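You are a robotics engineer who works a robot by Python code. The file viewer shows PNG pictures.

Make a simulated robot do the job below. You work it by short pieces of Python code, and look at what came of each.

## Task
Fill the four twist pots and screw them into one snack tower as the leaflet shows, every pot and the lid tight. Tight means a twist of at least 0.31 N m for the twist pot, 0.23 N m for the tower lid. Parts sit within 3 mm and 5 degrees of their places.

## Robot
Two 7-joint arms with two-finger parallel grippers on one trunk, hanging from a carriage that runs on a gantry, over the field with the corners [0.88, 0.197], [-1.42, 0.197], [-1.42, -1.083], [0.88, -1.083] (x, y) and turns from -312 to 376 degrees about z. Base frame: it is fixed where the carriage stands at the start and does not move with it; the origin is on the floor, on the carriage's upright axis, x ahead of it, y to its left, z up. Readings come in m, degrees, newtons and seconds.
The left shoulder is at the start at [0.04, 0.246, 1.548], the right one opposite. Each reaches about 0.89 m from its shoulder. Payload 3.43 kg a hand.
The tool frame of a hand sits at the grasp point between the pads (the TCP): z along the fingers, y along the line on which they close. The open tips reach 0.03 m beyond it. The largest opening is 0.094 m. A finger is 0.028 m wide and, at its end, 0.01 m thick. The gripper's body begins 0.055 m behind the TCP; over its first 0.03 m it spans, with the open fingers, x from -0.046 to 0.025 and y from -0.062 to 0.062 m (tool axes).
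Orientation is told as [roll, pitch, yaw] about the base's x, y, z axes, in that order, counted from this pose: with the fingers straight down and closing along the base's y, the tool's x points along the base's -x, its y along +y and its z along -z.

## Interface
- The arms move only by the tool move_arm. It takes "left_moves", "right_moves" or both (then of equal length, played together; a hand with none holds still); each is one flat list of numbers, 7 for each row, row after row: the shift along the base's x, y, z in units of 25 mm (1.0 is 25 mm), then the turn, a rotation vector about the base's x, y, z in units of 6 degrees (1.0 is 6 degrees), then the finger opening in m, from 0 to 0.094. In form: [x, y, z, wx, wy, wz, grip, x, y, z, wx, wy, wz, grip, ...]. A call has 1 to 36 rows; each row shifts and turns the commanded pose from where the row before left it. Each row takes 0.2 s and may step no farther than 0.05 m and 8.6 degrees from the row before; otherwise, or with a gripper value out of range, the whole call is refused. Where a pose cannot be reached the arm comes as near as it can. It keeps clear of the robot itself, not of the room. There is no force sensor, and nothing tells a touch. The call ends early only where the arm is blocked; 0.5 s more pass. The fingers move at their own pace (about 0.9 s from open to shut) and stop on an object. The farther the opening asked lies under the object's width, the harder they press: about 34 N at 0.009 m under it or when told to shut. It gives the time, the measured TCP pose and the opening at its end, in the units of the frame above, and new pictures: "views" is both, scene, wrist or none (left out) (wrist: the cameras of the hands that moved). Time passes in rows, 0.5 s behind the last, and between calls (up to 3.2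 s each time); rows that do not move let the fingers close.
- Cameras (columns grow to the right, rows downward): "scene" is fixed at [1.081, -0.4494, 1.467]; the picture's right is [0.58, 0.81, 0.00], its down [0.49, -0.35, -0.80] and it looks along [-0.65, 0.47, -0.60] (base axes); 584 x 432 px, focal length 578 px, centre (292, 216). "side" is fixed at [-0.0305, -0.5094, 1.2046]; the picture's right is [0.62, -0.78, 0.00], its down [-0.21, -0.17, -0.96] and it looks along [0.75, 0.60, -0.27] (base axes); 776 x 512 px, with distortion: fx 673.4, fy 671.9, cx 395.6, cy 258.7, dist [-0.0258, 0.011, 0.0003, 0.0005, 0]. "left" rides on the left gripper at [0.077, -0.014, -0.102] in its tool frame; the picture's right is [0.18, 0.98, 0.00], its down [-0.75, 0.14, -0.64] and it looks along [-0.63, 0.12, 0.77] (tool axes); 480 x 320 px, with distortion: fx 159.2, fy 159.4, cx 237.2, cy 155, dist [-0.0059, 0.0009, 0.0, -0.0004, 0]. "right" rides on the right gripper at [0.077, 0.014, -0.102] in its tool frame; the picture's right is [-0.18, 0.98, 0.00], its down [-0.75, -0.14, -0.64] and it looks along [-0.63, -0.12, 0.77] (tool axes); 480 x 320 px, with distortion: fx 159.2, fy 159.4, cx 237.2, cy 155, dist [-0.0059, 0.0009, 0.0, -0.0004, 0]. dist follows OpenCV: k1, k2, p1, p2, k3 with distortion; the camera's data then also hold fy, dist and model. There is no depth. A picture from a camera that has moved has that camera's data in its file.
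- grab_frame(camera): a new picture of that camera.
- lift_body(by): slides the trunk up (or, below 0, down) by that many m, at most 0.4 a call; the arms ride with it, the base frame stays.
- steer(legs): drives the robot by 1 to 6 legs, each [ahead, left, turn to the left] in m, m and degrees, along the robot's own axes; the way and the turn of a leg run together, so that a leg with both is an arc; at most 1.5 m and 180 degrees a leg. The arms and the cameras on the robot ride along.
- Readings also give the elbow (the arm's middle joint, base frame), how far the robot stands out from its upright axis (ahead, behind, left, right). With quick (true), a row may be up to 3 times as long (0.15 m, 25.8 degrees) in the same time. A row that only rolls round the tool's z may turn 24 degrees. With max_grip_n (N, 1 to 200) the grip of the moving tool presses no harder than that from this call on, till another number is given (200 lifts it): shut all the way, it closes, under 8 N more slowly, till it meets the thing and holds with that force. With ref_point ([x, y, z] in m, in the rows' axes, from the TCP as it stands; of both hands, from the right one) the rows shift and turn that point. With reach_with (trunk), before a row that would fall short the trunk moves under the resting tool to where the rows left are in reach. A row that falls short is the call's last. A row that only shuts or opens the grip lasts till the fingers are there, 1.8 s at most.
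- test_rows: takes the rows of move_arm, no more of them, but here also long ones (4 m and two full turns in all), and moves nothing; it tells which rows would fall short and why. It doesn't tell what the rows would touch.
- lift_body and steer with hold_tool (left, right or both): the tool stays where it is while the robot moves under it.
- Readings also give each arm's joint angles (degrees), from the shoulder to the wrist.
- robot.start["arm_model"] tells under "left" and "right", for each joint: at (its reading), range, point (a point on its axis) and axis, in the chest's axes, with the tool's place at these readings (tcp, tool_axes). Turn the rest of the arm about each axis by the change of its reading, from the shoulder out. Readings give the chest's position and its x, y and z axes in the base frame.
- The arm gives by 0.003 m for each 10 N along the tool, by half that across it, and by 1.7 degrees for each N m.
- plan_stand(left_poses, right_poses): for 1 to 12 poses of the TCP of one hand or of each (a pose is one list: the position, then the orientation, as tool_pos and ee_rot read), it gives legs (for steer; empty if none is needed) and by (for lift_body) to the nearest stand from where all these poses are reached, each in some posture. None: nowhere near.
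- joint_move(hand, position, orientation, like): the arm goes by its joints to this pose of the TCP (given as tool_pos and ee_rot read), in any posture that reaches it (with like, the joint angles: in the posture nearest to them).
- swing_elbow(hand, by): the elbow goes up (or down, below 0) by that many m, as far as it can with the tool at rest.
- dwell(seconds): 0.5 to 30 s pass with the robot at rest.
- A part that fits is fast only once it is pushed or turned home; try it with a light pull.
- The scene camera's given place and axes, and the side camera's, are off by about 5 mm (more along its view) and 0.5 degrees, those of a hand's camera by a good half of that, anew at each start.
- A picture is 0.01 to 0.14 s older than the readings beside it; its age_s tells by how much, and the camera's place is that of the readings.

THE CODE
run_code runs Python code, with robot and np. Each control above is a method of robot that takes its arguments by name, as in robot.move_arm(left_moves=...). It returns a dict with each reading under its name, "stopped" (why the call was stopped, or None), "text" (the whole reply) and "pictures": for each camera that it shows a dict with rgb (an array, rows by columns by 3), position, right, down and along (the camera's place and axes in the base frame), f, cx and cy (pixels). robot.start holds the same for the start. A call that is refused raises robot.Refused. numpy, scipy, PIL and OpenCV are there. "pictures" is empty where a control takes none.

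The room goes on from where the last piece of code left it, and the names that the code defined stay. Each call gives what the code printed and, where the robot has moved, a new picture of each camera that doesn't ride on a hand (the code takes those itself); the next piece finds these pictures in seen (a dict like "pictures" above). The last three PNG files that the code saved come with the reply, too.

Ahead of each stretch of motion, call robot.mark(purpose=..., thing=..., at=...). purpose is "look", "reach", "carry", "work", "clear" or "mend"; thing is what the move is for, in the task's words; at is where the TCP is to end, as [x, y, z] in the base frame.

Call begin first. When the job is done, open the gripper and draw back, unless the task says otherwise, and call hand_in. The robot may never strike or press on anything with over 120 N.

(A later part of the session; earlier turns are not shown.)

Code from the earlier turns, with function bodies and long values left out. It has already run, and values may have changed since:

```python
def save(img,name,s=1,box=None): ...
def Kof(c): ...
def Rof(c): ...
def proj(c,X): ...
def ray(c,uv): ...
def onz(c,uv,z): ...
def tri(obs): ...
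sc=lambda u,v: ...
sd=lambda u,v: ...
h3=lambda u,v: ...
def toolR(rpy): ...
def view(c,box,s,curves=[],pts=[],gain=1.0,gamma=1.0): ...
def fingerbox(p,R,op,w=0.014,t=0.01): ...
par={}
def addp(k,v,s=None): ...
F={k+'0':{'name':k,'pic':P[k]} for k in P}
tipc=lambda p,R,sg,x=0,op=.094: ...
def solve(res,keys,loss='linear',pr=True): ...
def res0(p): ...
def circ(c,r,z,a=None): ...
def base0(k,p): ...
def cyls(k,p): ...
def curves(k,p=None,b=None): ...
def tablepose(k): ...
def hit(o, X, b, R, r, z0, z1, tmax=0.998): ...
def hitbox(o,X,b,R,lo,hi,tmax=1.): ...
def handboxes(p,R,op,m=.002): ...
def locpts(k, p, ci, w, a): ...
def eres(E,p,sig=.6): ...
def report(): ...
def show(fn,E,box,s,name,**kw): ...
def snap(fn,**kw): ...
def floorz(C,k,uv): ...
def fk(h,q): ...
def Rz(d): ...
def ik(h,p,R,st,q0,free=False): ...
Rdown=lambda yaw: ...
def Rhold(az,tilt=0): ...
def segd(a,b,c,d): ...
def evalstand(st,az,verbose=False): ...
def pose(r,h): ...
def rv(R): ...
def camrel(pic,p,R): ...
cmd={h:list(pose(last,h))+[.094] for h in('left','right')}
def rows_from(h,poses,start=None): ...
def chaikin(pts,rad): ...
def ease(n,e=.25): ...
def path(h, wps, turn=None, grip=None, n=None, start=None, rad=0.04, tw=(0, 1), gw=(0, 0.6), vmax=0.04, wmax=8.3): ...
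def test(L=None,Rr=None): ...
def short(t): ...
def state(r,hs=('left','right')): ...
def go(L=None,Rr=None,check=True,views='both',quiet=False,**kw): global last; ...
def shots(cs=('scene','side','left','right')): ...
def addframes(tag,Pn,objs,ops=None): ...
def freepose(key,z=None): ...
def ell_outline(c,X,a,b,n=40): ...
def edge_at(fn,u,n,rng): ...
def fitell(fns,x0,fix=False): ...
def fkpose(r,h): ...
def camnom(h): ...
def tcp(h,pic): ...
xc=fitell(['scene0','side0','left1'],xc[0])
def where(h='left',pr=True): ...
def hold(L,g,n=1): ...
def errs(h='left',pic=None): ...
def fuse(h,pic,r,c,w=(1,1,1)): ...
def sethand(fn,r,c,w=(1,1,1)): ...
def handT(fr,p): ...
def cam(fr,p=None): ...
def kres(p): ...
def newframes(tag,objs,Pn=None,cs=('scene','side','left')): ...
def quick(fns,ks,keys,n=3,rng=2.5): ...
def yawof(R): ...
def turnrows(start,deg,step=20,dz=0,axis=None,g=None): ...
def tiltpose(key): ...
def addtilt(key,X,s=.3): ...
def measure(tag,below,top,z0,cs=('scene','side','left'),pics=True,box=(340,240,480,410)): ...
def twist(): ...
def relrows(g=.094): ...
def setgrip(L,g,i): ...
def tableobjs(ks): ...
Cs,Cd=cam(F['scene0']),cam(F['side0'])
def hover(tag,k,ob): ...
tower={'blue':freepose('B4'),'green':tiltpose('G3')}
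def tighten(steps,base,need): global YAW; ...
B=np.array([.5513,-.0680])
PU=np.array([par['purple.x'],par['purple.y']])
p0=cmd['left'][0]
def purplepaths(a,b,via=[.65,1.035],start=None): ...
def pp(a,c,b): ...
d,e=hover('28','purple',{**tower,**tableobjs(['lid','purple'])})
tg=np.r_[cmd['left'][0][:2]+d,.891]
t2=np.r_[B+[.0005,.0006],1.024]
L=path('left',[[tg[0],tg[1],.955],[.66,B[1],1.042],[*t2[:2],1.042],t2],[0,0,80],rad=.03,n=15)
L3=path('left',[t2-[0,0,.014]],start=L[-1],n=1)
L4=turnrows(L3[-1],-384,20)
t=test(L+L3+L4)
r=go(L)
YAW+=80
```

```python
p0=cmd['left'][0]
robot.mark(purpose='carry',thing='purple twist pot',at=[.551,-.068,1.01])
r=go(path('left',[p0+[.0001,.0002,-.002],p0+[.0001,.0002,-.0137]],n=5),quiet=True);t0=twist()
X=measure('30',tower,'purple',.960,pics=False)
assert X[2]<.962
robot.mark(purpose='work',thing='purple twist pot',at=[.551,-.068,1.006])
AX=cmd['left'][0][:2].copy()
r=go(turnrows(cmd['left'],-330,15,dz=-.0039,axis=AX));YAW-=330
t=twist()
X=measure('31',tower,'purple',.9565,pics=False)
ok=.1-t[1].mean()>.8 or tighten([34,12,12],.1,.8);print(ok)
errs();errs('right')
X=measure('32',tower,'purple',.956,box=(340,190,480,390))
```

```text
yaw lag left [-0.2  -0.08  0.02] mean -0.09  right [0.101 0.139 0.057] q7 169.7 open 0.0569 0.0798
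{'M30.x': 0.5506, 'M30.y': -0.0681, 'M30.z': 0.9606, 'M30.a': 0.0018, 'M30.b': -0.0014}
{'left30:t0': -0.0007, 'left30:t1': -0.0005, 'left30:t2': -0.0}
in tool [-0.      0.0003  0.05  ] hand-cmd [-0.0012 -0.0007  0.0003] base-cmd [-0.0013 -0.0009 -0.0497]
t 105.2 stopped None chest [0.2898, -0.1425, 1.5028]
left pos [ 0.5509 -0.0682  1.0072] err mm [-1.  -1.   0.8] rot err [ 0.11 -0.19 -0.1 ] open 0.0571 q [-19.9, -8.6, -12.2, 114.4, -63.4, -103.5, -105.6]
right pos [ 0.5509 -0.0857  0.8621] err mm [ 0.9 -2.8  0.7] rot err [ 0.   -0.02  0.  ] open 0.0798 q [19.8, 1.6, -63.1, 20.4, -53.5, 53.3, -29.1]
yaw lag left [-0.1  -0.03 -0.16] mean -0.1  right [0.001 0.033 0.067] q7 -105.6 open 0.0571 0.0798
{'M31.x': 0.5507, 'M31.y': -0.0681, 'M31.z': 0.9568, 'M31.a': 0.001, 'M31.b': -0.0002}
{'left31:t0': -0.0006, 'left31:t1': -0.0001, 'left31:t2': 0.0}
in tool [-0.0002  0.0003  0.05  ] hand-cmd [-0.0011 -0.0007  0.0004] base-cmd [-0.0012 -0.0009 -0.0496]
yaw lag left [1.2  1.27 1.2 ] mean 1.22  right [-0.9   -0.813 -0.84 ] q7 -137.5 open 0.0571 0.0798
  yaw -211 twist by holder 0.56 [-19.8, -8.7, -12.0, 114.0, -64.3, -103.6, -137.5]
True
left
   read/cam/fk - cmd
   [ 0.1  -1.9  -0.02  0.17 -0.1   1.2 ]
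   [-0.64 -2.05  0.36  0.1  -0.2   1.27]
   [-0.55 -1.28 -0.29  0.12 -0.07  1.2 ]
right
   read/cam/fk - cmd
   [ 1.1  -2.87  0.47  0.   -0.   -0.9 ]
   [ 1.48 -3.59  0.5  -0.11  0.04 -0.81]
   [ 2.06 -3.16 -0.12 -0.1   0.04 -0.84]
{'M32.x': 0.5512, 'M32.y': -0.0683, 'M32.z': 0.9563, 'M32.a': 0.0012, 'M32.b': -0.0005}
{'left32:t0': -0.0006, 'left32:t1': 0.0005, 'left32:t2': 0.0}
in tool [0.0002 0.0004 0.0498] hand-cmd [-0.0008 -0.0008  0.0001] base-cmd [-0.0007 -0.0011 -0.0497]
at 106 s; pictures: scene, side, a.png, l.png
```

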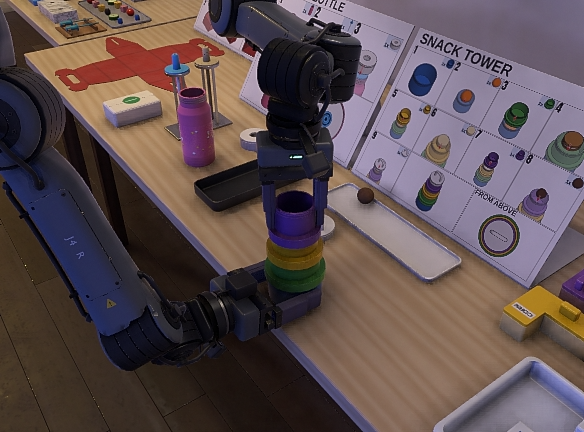

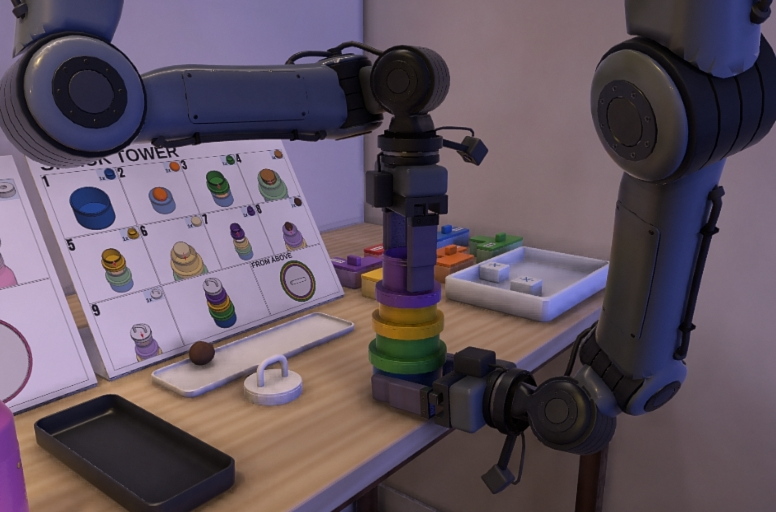

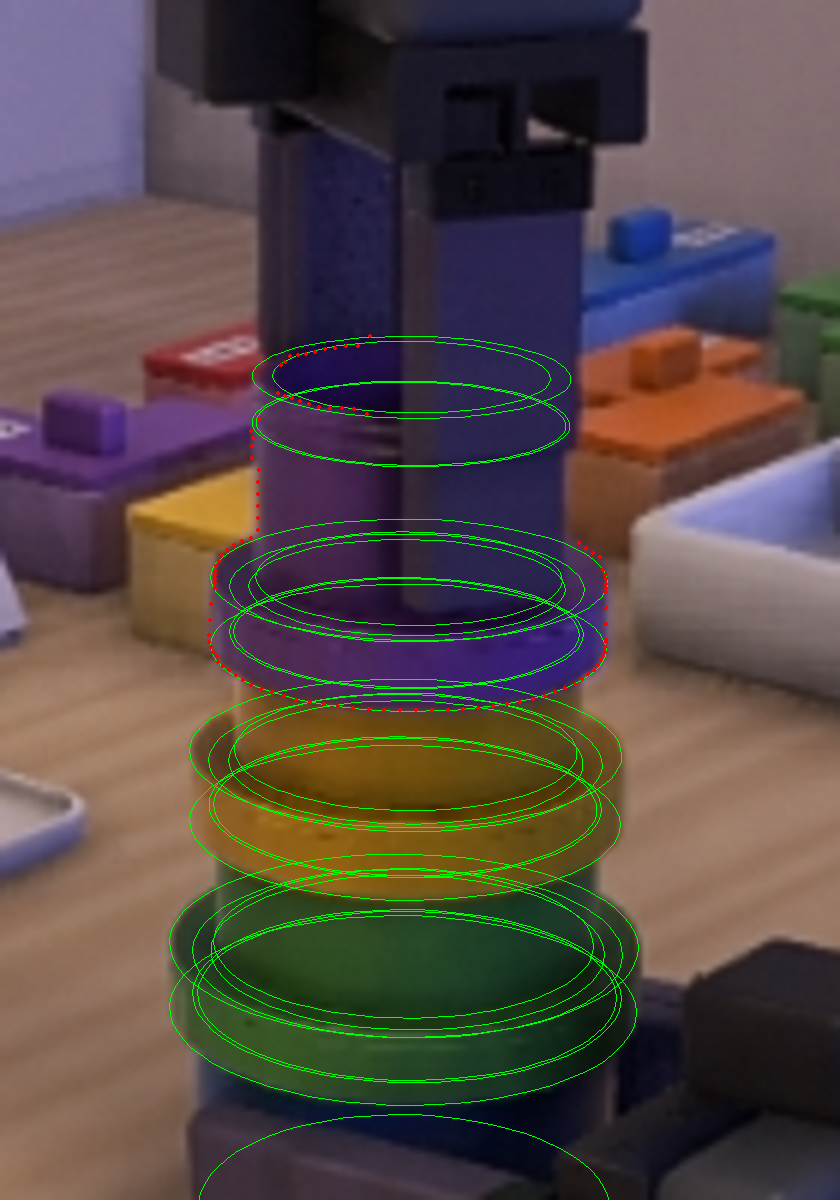

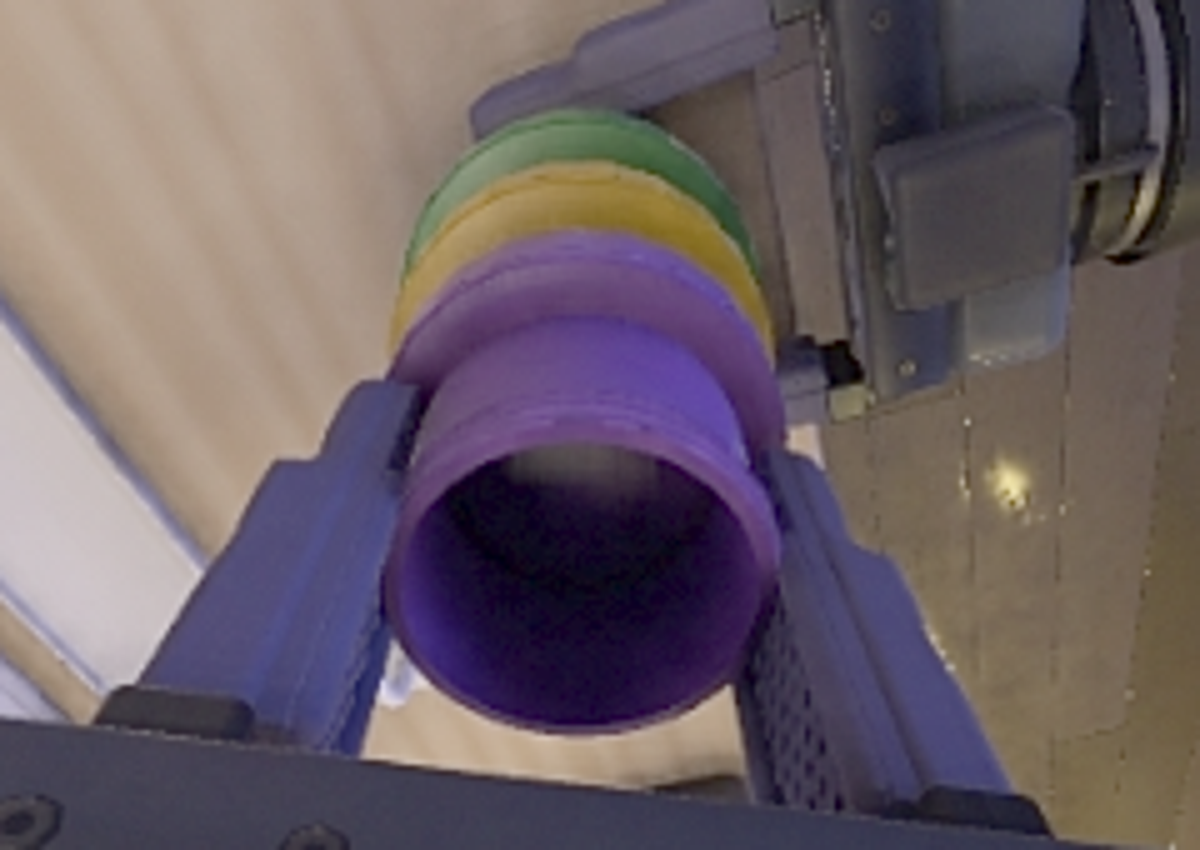

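```python
xc=fitell(['scene0','side0','left1'],xc[0]);print(xc)
CH=xc[0][:2];p0=cmd['left'][0]
def cp(a,b,n1=15,n2=16):
    L0=relrows(.080)
    L=path('left',[[p0[0],p0[1],1.062],[.515,.01,1.05],[CH[0]+.01,CH[1]-.02,.96],[*CH,.93],[*CH,.912]],[0,0,a],start=L0[-1],rad=.022,n=n1)
    L2=path('left',[[*CH,.885]],start=L[-1],n=1)
    L3=path('left',[[*CH,.93],[.525,-.005,1.066],[*B,1.066],[*B,1.042]],[0,0,b],start=L2[-1],n=n2,rad=.025)
    return L0,L,L2,L3
for a,b in((55,0),(55,30),(55,55),(55,90),(55,120),(30,30)):
    print(a,b,short(test(sum(cp(a,b),[]))))
print([np.round(p,3) for p,R,g in cp(55,0)[1]])
```

```text
(array([0.4383, 0.1742, 0.8591, 0.0159, 0.0154]), np.float64(0.20520447844175516))
55 0 left hand would fall short: row 12 (row 12: the arm would meet the robot's body; short by 0.004 m and 0.0 degrees; another posture of the arm reaches the last pose
55 30 left hand would fall short: row 12 (row 12: the arm would meet the robot's body; short by 0.004 m and 0.0 degrees; another posture of the arm reaches the last pose
55 55 left hand would fall short: row 12 (row 12: the arm would meet the robot's body; short by 0.004 m and 0.0 degrees; another posture of the arm reaches the last pose
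55 90 left hand would fall short: row 12, 31 (row 12: the arm would meet the robot's body; short by 0.004 m and 0.0 degrees; another posture of the arm reaches the last pose
55 120 left hand would fall short: row 12, 29, 30, 31, 32, 33 (row 12: the arm would meet the robot's body; short by 0.004 m and 0.0 degrees; another posture of the arm reaches the last pose
30 30 every row is in reach
[array([ 0.552, -0.067,  1.015]), array([ 0.552, -0.067,  1.031]), array([ 0.55 , -0.063,  1.054]), array([ 0.538, -0.038,  1.057]), array([ 0.525, -0.011,  1.053]), array([0.513, 0.015, 1.046]), array([0.501, 0.039, 1.032]), array([0.49 , 0.063, 1.017]), array([0.48 , 0.087, 1.002]), array([0.469, 0.11 , 0.987]), array([0.458, 0.134, 0.973]), array([0.447, 0.156, 0.955]), array([0.441, 0.17 , 0.936]), array([0.438, 0.174, 0.92 ]), array([0.438, 0.174, 0.912])]
at 106 s; pictures: scene, side
```

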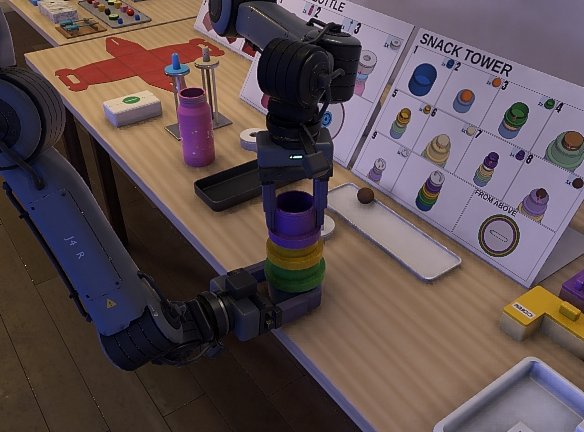

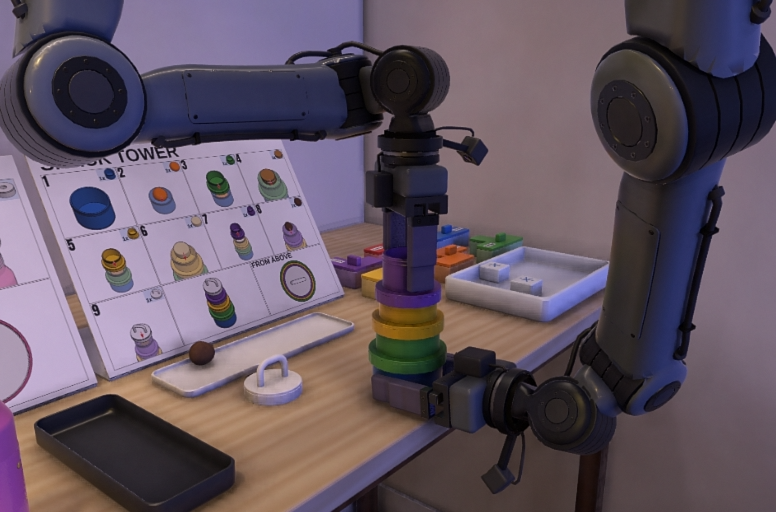

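```python
for z in(1.03,1.04,1.055):
    L=path('left',[[p0[0],p0[1],z]],n=1);La=turnrows(L[-1],360,24);Lb=turnrows(La[-1],-380,19)
    print(z,short(test(L+La+Lb)))
def cp(a,b,n1=14,n2=14):
    L=path('left',[[p0[0],p0[1],1.06],[.535,.05,1.045],[.475,.14,.955],[*CH,.935],[*CH,.912]],[0,0,a],rad=.025,n=n1)
    L2=path('left',[[*CH,.885]],start=L[-1],n=1)
    L3=path('left',[[*CH,.925],[.51,.11,.96],[.55,.03,1.065],[*B,1.065],[*B,1.042]],[0,0,b],start=L2[-1],n=n2,rad=.03)
    return L,L2,L3
for a,b in((55,0),(55,30),(55,60),(30,30),(30,70)):
    Ls=sum(cp(a,b),[]);print(a,b,short(test(Ls)),'| probe',short(test(Ls+turnrows(Ls[-1],-330-(YAW+a+b),40))))
```

```text
1.03 left hand would fall short: row 8, 9, 10, 11, 12, 13, 14, 15, 18, 19, 20, 21, 22, 23, 24, 25, 26, 27 (row 8: the arm would meet the robot's body; short by 0.0 m and 20.0 degrees; another posture of the arm reac
1.04 left hand would fall short: row 8, 9, 10, 11, 12, 13, 14, 15, 18, 19, 20, 21, 22, 23, 24, 25, 26, 27 (row 8: the arm would meet the robot's body; short by 0.001 m and 24.0 degrees; another posture of the arm re
1.055 left hand would fall short: row 7, 8, 9, 10, 11, 12, 13, 14, 15, 18, 19, 20, 21, 22, 23, 24, 25, 26, 27, 28 (row 7: the arm would meet the robot's body; short by 0.0 m and 4.0 degrees; another posture of the ar
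55 0 every row is in reach | probe left hand would fall short: row 32, 33, 34 (row 32: the arm would meet the robot's body; short by 0.0 m and 27.0 degrees; another posture of the arm reaches the last pose
55 30 every row is in reach | probe left hand would fall short: row 33, 34, 35 (row 33: the arm would meet the robot's body; short by 0.001 m and 28.0 degrees; another posture of the arm reaches the last pose
55 60 every row is in reach | probe left hand would fall short: row 33, 34, 35 (row 33: the arm would meet the robot's body; short by 0.0 m and 19.0 degrees; another posture of the arm reaches the last pose
30 30 every row is in reach | probe left hand would fall short: row 32, 33, 34 (row 32: the arm would meet the robot's body; short by 0.0 m and 25.0 degrees; another posture of the arm reaches the last pose
30 70 every row is in reach | probe left hand would fall short: row 33, 34, 35 (row 33: the arm would meet the robot's body; short by 0.001 m and 24.0 degrees; another posture of the arm reaches the last pose
at 106 s; pictures: scene, side
```

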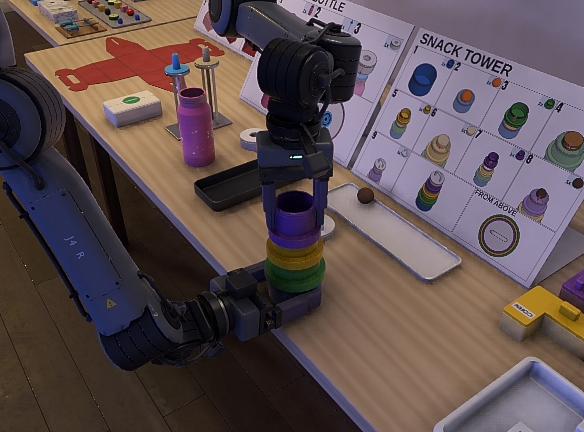

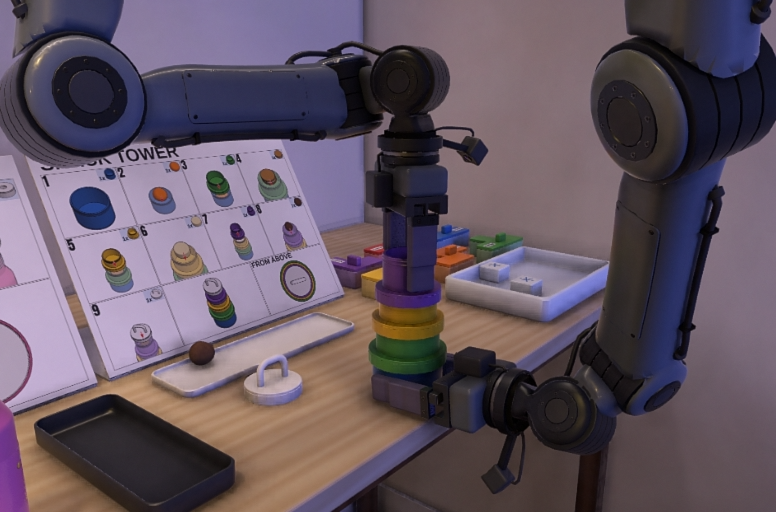

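```python
L0=relrows(.080)
L=path('left',[[p0[0],p0[1],1.062],[.535,.05,1.048],[.475,.14,.955],[*CH,.935],[*CH,.914]],[0,0,50],start=L0[-1],rad=.025,n=17)
L=setgrip(L,.052,7)
L2=path('left',[[*CH,.885]],start=L[-1],n=1)
L3=path('left',[[*CH,.925],[.51,.11,.96],[.55,.03,1.066],[*B,1.066],[*B,1.042]],[0,0,50],start=L2[-1],n=17,rad=.03)
t=test(L0+L+L2+L3);print(t);assert 'every row' in t
print([np.round(p,3) for p,R,g in L])
robot.mark(purpose='clear',thing='purple twist pot',at=[float(p0[0]),float(p0[1]),1.06])
r=go(L0,quiet=True)
robot.mark(purpose='reach',thing='chocolate ball',at=[float(CH[0]),float(CH[1]),.914])
r=go(L);YAW+=50;errs();twist();print(r['left_elbow'])
ks=addtilt('U3',[.5512,-.0682,.9563]);tower['purple']=tiltpose('U3')
newframes('33',{**tower,**tableobjs(['lid'])})
E=quick(['scene33','side33'],['purple','yellow'],ks+['Y3.x','Y3.y','Y3.z'])
xs=fitell(['scene33','side33'],xc[0],True);xl=fitell(['left33'],xc[0],True);print(xs,xl)
T=handT(F['left33'],par);c=cam(F['left33']);v=xl[0][:3]-c['position'];Xl=c['position']+v*(xc[0][2]-c['position'][2])/v[2];print('ball by hand cam',Xl,'shift',Xl-T[0],T[0]-cmd['left'][0])
show('side33',E,(170,220,545,480),4,'a.png');view(c,(100,20,380,220),5,[xc[0][:3]+ell_outline(c,xc[0][:3],.0159,.0154)*[.0159,.0159,.0154]],gamma=.7).save('l.png')
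```

```text
every row is in reach
[array([ 0.552, -0.067,  1.013]), array([ 0.552, -0.067,  1.027]), array([ 0.552, -0.066,  1.047]), array([ 0.549, -0.046,  1.059]), array([ 0.545, -0.019,  1.056]), array([0.541, 0.007, 1.053]), array([0.537, 0.033, 1.05 ]), array([0.53 , 0.057, 1.039]), array([0.519, 0.075, 1.023]), array([0.507, 0.092, 1.005]), array([0.496, 0.109, 0.987]), array([0.485, 0.126, 0.97 ]), array([0.471, 0.143, 0.955]), array([0.454, 0.16 , 0.944]), array([0.442, 0.171, 0.933]), array([0.438, 0.174, 0.921]), array([0.438, 0.174, 0.914])]
t 111.2 stopped None chest [0.2901, -0.1416, 1.5016]
left pos [0.4381 0.174  0.9116] err mm [-0.2 -0.2 -2.4] rot err [-0.13  0.06 -0.1 ] open 0.0522 q [-42.3, -4.4, 21.4, 115.6, -36.5, -70.9, -145.0]
right pos [ 0.5507 -0.0855  0.8621] err mm [ 0.7 -2.6  0.7] rot err [-0.2   0.12  0.09] open 0.0798 q [19.8, 1.7, -62.4, 20.6, -54.2, 52.6, -29.6]
left
   read/cam/fk - cmd
   [-0.22 -0.21 -2.4  -0.13  0.06 -0.1 ]
   [-0.45 -0.88 -3.45 -0.1  -0.01 -0.19]
   [-0.26 -0.41 -2.67 -0.14  0.08 -0.13]
yaw lag left [-0.1  -0.19 -0.13] mean -0.14  right [0.095 0.169 0.14 ] q7 -145.0 open 0.0522 0.0798
[0.1274, 0.0917, 1.2304]
{'U3.x': 0.5509, 'U3.y': -0.0679, 'U3.z': 0.9564, 'U3.a': 0.0004, 'U3.b': 0.0015, 'Y3.x': 0.551, 'Y3.y': -0.0682, 'Y3.z': 0.921}
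(array([0.4381, 0.1739, 0.8591, 0.0159, 0.0154]), np.float64(0.18176859776811383)) (array([0.4391, 0.1732, 0.8593, 0.0159, 0.0154]), np.float64(0.17070677357279965))
ball by hand cam [0.439  0.1731 0.8591] shift [ 0.0009 -0.0007 -0.053 ] [-0.0002 -0.0004 -0.0019]
at 111 s; pictures: scene, side, a.png, l.png
```

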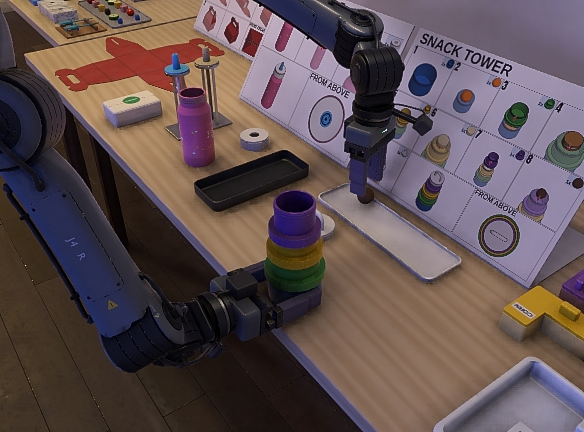

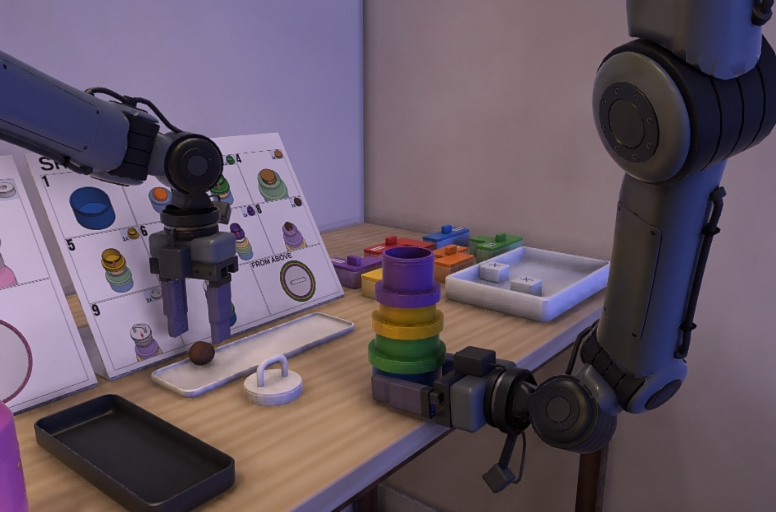

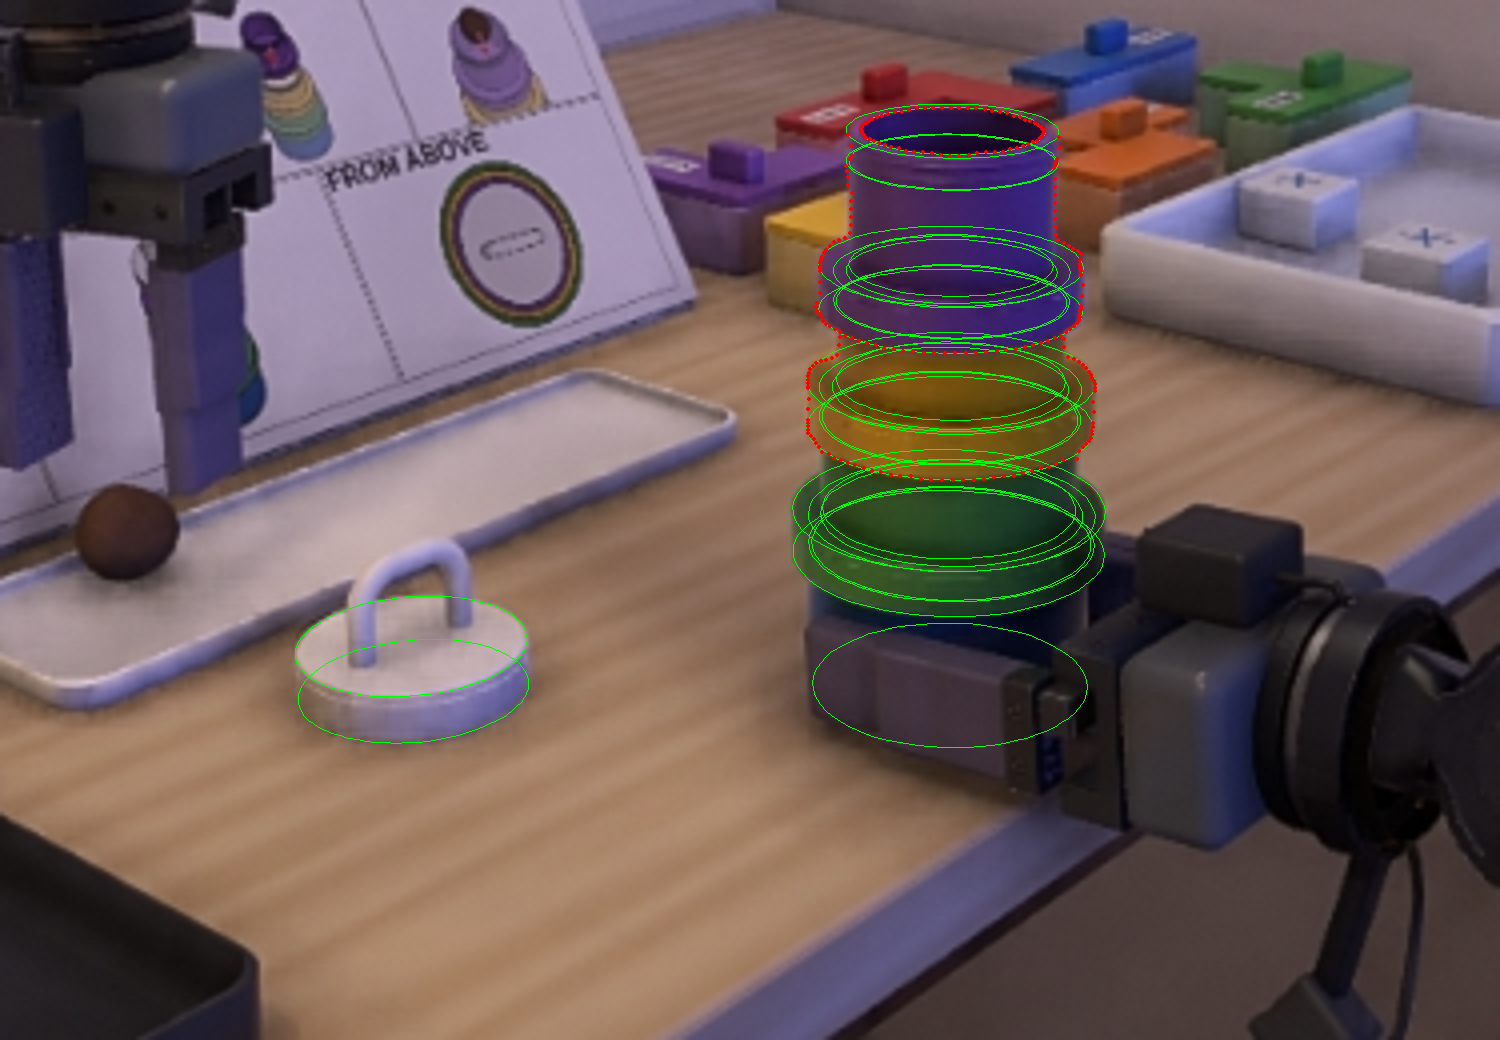

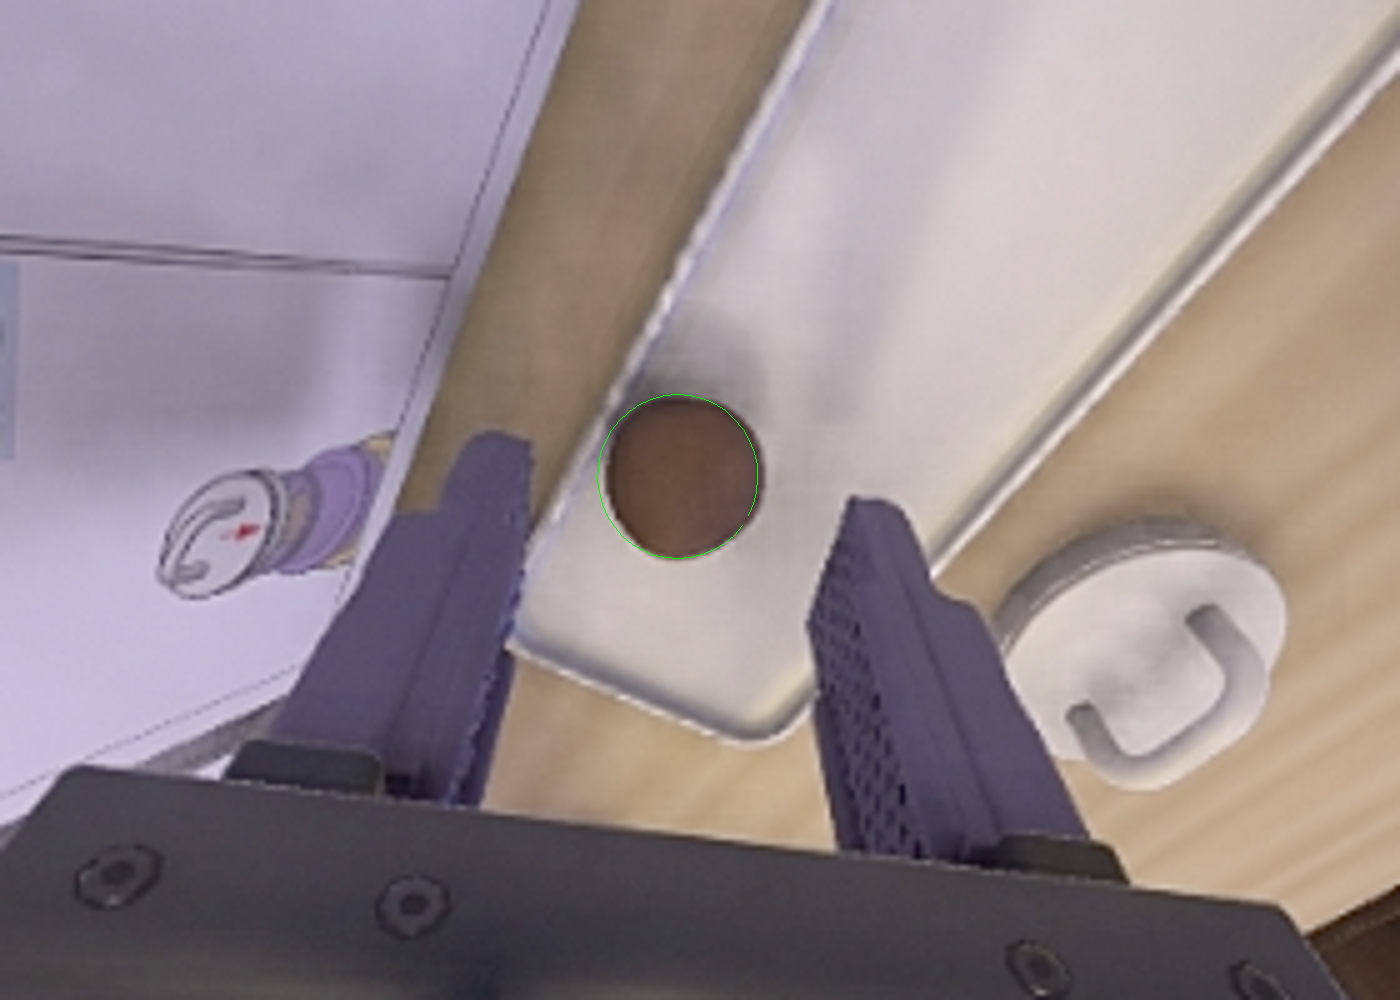

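```python
B=np.array([.5510,-.0680])
tg=np.r_[cmd['left'][0][:2]+[.0007,-.0005],.8852]
robot.mark(purpose='reach',thing='chocolate ball',at=[float(v) for v in tg])
r=go(hold(path('left',[tg],n=3),0.0),max_grip_n=5)
assert .028<r['left_opening']<.035
t2=np.r_[B+[.0006,.0010],1.0425]
L=path('left',[[tg[0],tg[1],.925],[.51,.11,.96],[.55,.03,1.067],[*t2[:2],1.067],t2],[0,0,50],n=18,rad=.03)
print([np.round(p,3) for p,R,g in L])
robot.mark(purpose='carry',thing='chocolate ball',at=[float(v) for v in t2])
r=go(L);YAW+=50;errs();print(r['left_elbow'])
newframes('34',tower)
E=quick(['left34'],['purple'],[f'left34:t{i}' for i in range(3)])
T=handT(F['left34'],par);print(T[0],T[0]-cmd['left'][0])
xb=fitell(['left34','scene34','side34'],[*B,1.0175,.0159,.0154],True);print(xb)
c=cam(F['left34']);cv=[xb[0][:3]+ell_outline(c,xb[0][:3],.0159,.0154)*[.0159,.0159,.0154],circ(B,.026,1.0093)]
view(c,(130,50,340,200),6,cv,gamma=.6).save('l.png');view(cam(F['side34']),(350,190,470,310),7,cv[1:],gamma=.7).save('a.png')
```

```text
t 114.5 stopped None chest [0.2901, -0.1416, 1.5016]
left pos [0.4376 0.1716 0.883 ] err mm [-1.4 -2.1 -2.2] rot err [-0.03  0.09  0.4 ] open 0.0306 q [-42.3, 0.9, 15.8, 110.4, -29.5, -66.6, -144.5]
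right pos [ 0.5509 -0.0855  0.8621] err mm [ 0.9 -2.6  0.7] rot err [-0.1  0.1 -0.2] open 0.0798 q [19.8, 1.7, -62.4, 20.6, -54.2, 52.6, -29.6]
[array([0.439, 0.174, 0.892]), array([0.439, 0.174, 0.905]), array([0.444, 0.17 , 0.921]), array([0.458, 0.156, 0.934]), array([0.477, 0.14 , 0.944]), array([0.495, 0.124, 0.953]), array([0.509, 0.107, 0.966]), array([0.519, 0.092, 0.984]), array([0.527, 0.077, 1.004]), array([0.534, 0.062, 1.024]), array([0.542, 0.047, 1.044]), array([0.548, 0.028, 1.061]), array([0.55 , 0.003, 1.067]), array([ 0.551, -0.023,  1.067]), array([ 0.551, -0.047,  1.067]), array([ 0.552, -0.064,  1.061]), array([ 0.552, -0.067,  1.049]), array([ 0.552, -0.067,  1.042])]
t 118.5 stopped None chest [0.2898, -0.142, 1.5023]
left pos [ 0.55   -0.0678  1.0412] err mm [-1.6 -0.8 -1.3] rot err [-0.26 -0.12  0.  ] open 0.0306 q [-18.1, 6.1, -29.7, 122.9, -14.9, -104.6, -66.4]
right pos [ 0.551  -0.0855  0.8621] err mm [ 1.  -2.6  0.7] rot err [-0.1   0.11 -0.  ] open 0.0798 q [19.9, 1.6, -63.1, 20.3, -53.6, 53.2, -29.1]
left
   read/cam/fk - cmd
   [-1.6  -0.8  -1.3  -0.26 -0.12  0.  ]
   [-1.32 -1.99 -1.51 -0.07 -0.01 -0.04]
   [-1.6  -0.91 -1.54 -0.1  -0.02  0.02]
[0.2529, 0.1237, 1.1706]
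{'left34:t0': -0.0013, 'left34:t1': -0.0, 'left34:t2': -0.0002}
[ 0.5493 -0.068   1.0414] [-0.0023 -0.001  -0.0011]
(array([ 0.5499, -0.066 ,  1.0172,  0.0159,  0.0154]), np.float64(0.3139590083509568))
at 119 s; pictures: scene, side, l.png, a.png
```

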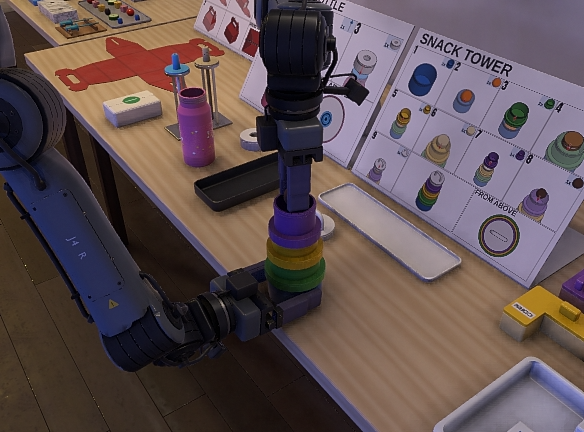

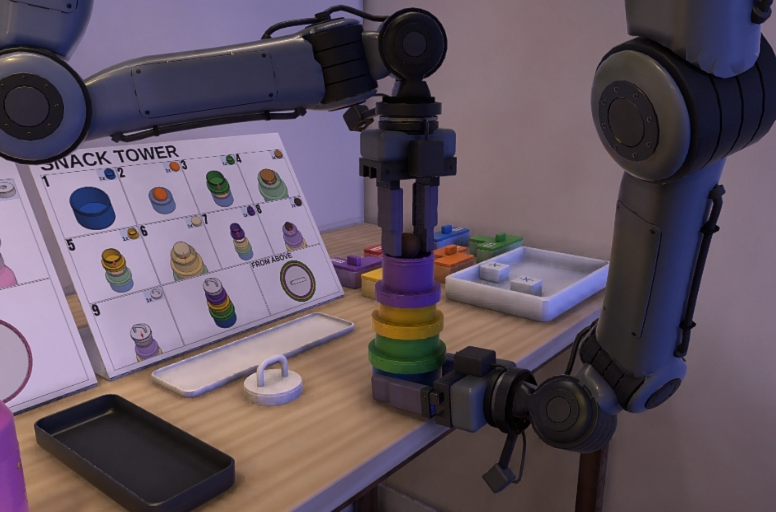

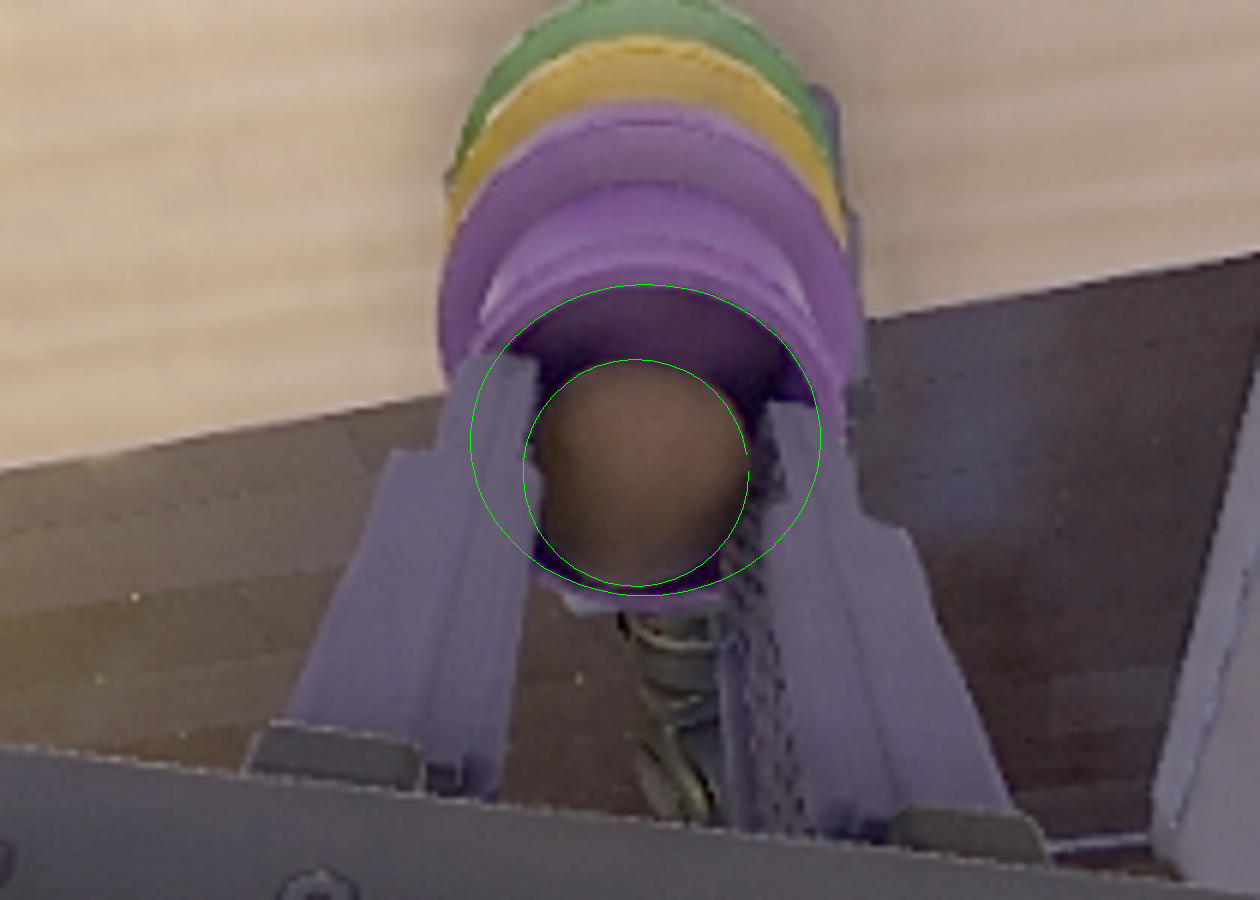

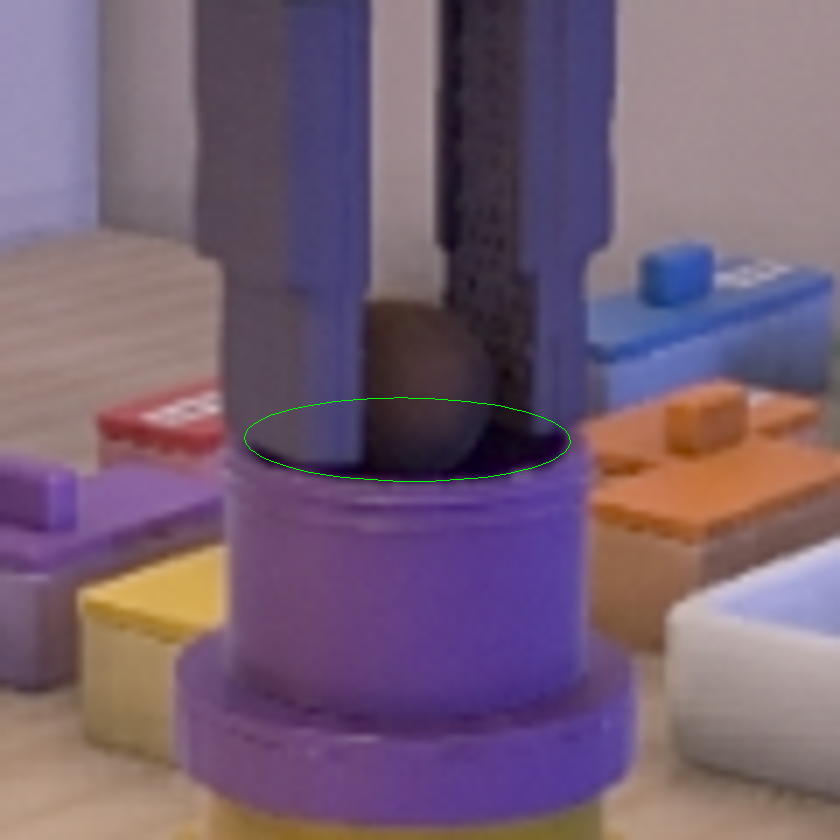

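```python
p0=cmd['left'][0]+[.0014,-.0013,0];R0=cmd['left'][1]
robot.mark(purpose='clear',thing='chocolate ball',at=[float(v) for v in p0])
r=go([(p0,R0,0.),(p0,R0,0.),(p0,R0,.088)])
newframes('35',tower)
E=quick(['left35'],['purple'],[f'left35:t{i}' for i in range(3)])
c=cam(F['left35']);X0=np.array([*B,.9564+.0155+.0154]);cv=[X0+ell_outline(c,X0,.0159,.0154)*[.0159,.0159,.0154],circ(B,.026,1.0093)]
view(c,(170,70,300,180),9,cv,gamma=.45).save('l.png');view(cam(F['scene35']),(250,160,340,260),9,gamma=.5).save('a.png')
LI=np.array([par['lid.x'],par['lid.y']])
def lp(a,b,via,n1=13,n2=13):
    L=path('left',[[p0[0],p0[1],1.058],[.48,.015,1.04],[*LI,.96],[*LI,.873]],[0,0,a],rad=.025,n=n1)
    L3=path('left',via+[[*B,1.056],[*B,1.034]],[0,0,b],start=L[-1],n=n2,rad=.03)
    return L+L3
for via in([[*LI,.97],[.49,.0,1.056]],[[*LI,1.04]],[[.42,.0,.98],[.45,-.05,1.056]]):
  for a,b in((50,40),(30,60),(10,80)):
    Ls=lp(a,b,via);print(via,a,b,short(test(Ls+turnrows(Ls[-1],-360,36))))
```

```text
t 120.0 stopped None chest [0.2898, -0.142, 1.5023]
left pos [ 0.5536 -0.0718  1.0419] err mm [ 0.6 -3.5 -0.6] rot err [-0.17 -0.15 -0.1 ] open 0.0882 q [-17.5, 5.8, -29.9, 122.4, -14.9, -104.7, -66.3]
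right pos [ 0.5509 -0.0855  0.8621] err mm [ 0.9 -2.6  0.7] rot err [-0.1   0.11 -0.  ] open 0.0798 q [19.9, 1.6, -63.1, 20.3, -53.6, 53.2, -29.1]
{'left35:t0': -0.0007, 'left35:t1': 0.0002, 'left35:t2': -0.0004}
[[np.float64(0.4479940592965663), np.float64(0.05055473114979363), 0.97], [0.49, 0.0, 1.056]] 50 40 left hand would fall short: row 22, 23, 24, 25, 26, 27, 28, 29, 30, 31, 32 (row 22: the arm would meet the robot's body; short by 0.018 m and 2.0 degrees; another posture of the arm reaches the last pose
[[np.float64(0.4479940592965663), np.float64(0.05055473114979363), 0.97], [0.49, 0.0, 1.056]] 30 60 left hand would fall short: row 22, 23, 24, 25, 26, 27, 28, 29, 30, 31, 32 (row 22: the arm would meet the robot's body; short by 0.022 m and 4.0 degrees; another posture of the arm reaches the last pose
[[np.float64(0.4479940592965663), np.float64(0.05055473114979363), 0.97], [0.49, 0.0, 1.056]] 10 80 left hand would fall short: row 22, 23, 24, 25, 26, 27, 28, 29, 33, 34, 35, 36 (row 22: the arm would meet the robot's body; short by 0.024 m and 6.0 degrees; another posture of the arm reaches the last pose
[[np.float64(0.4479940592965663), np.float64(0.05055473114979363), 1.04]] 50 40 left hand would fall short: row 22, 23, 24, 25, 26, 27, 28, 29, 30, 31, 32 (row 22: the arm would meet the robot's body; short by 0.004 m and 0.0 degrees; another posture of the arm reaches the last pose
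[[np.float64(0.4479940592965663), np.float64(0.05055473114979363), 1.04]] 30 60 left hand would fall short: row 22, 23, 24, 25, 26, 27, 28, 29, 30, 31, 32 (row 22: the arm would meet the robot's body; short by 0.007 m and 1.0 degrees; another posture of the arm reaches the last pose
[[np.float64(0.4479940592965663), np.float64(0.05055473114979363), 1.04]] 10 80 left hand would fall short: row 22, 23, 24, 25, 26, 27, 28, 29, 30, 31, 32 (row 22: the arm would meet the robot's body; short by 0.012 m and 3.0 degrees; another posture of the arm reaches the last pose
[[0.42, 0.0, 0.98], [0.45, -0.05, 1.056]] 50 40 left hand would fall short: row 24, 27, 28, 29, 30, 31, 32 (row 24: the arm would meet the robot's body; short by 0.028 m and 3.0 degrees; another posture of the arm reaches the last pose
[[0.42, 0.0, 0.98], [0.45, -0.05, 1.056]] 30 60 left hand would fall short: row 22, 23, 24, 27, 28, 29, 30, 31, 32 (row 22: the arm would meet the robot's body; short by 0.02 m and 3.0 degrees; another posture of the arm reaches the last pose
[[0.42, 0.0, 0.98], [0.45, -0.05, 1.056]] 10 80 left hand would fall short: row 22, 23, 24, 25, 26, 27, 28, 29, 30, 31, 32 (row 22: the arm would meet the robot's body; short by 0.027 m and 6.0 degrees; another posture of the arm reaches the last pose
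at 120 s; pictures: scene, side, l.png, a.png
```

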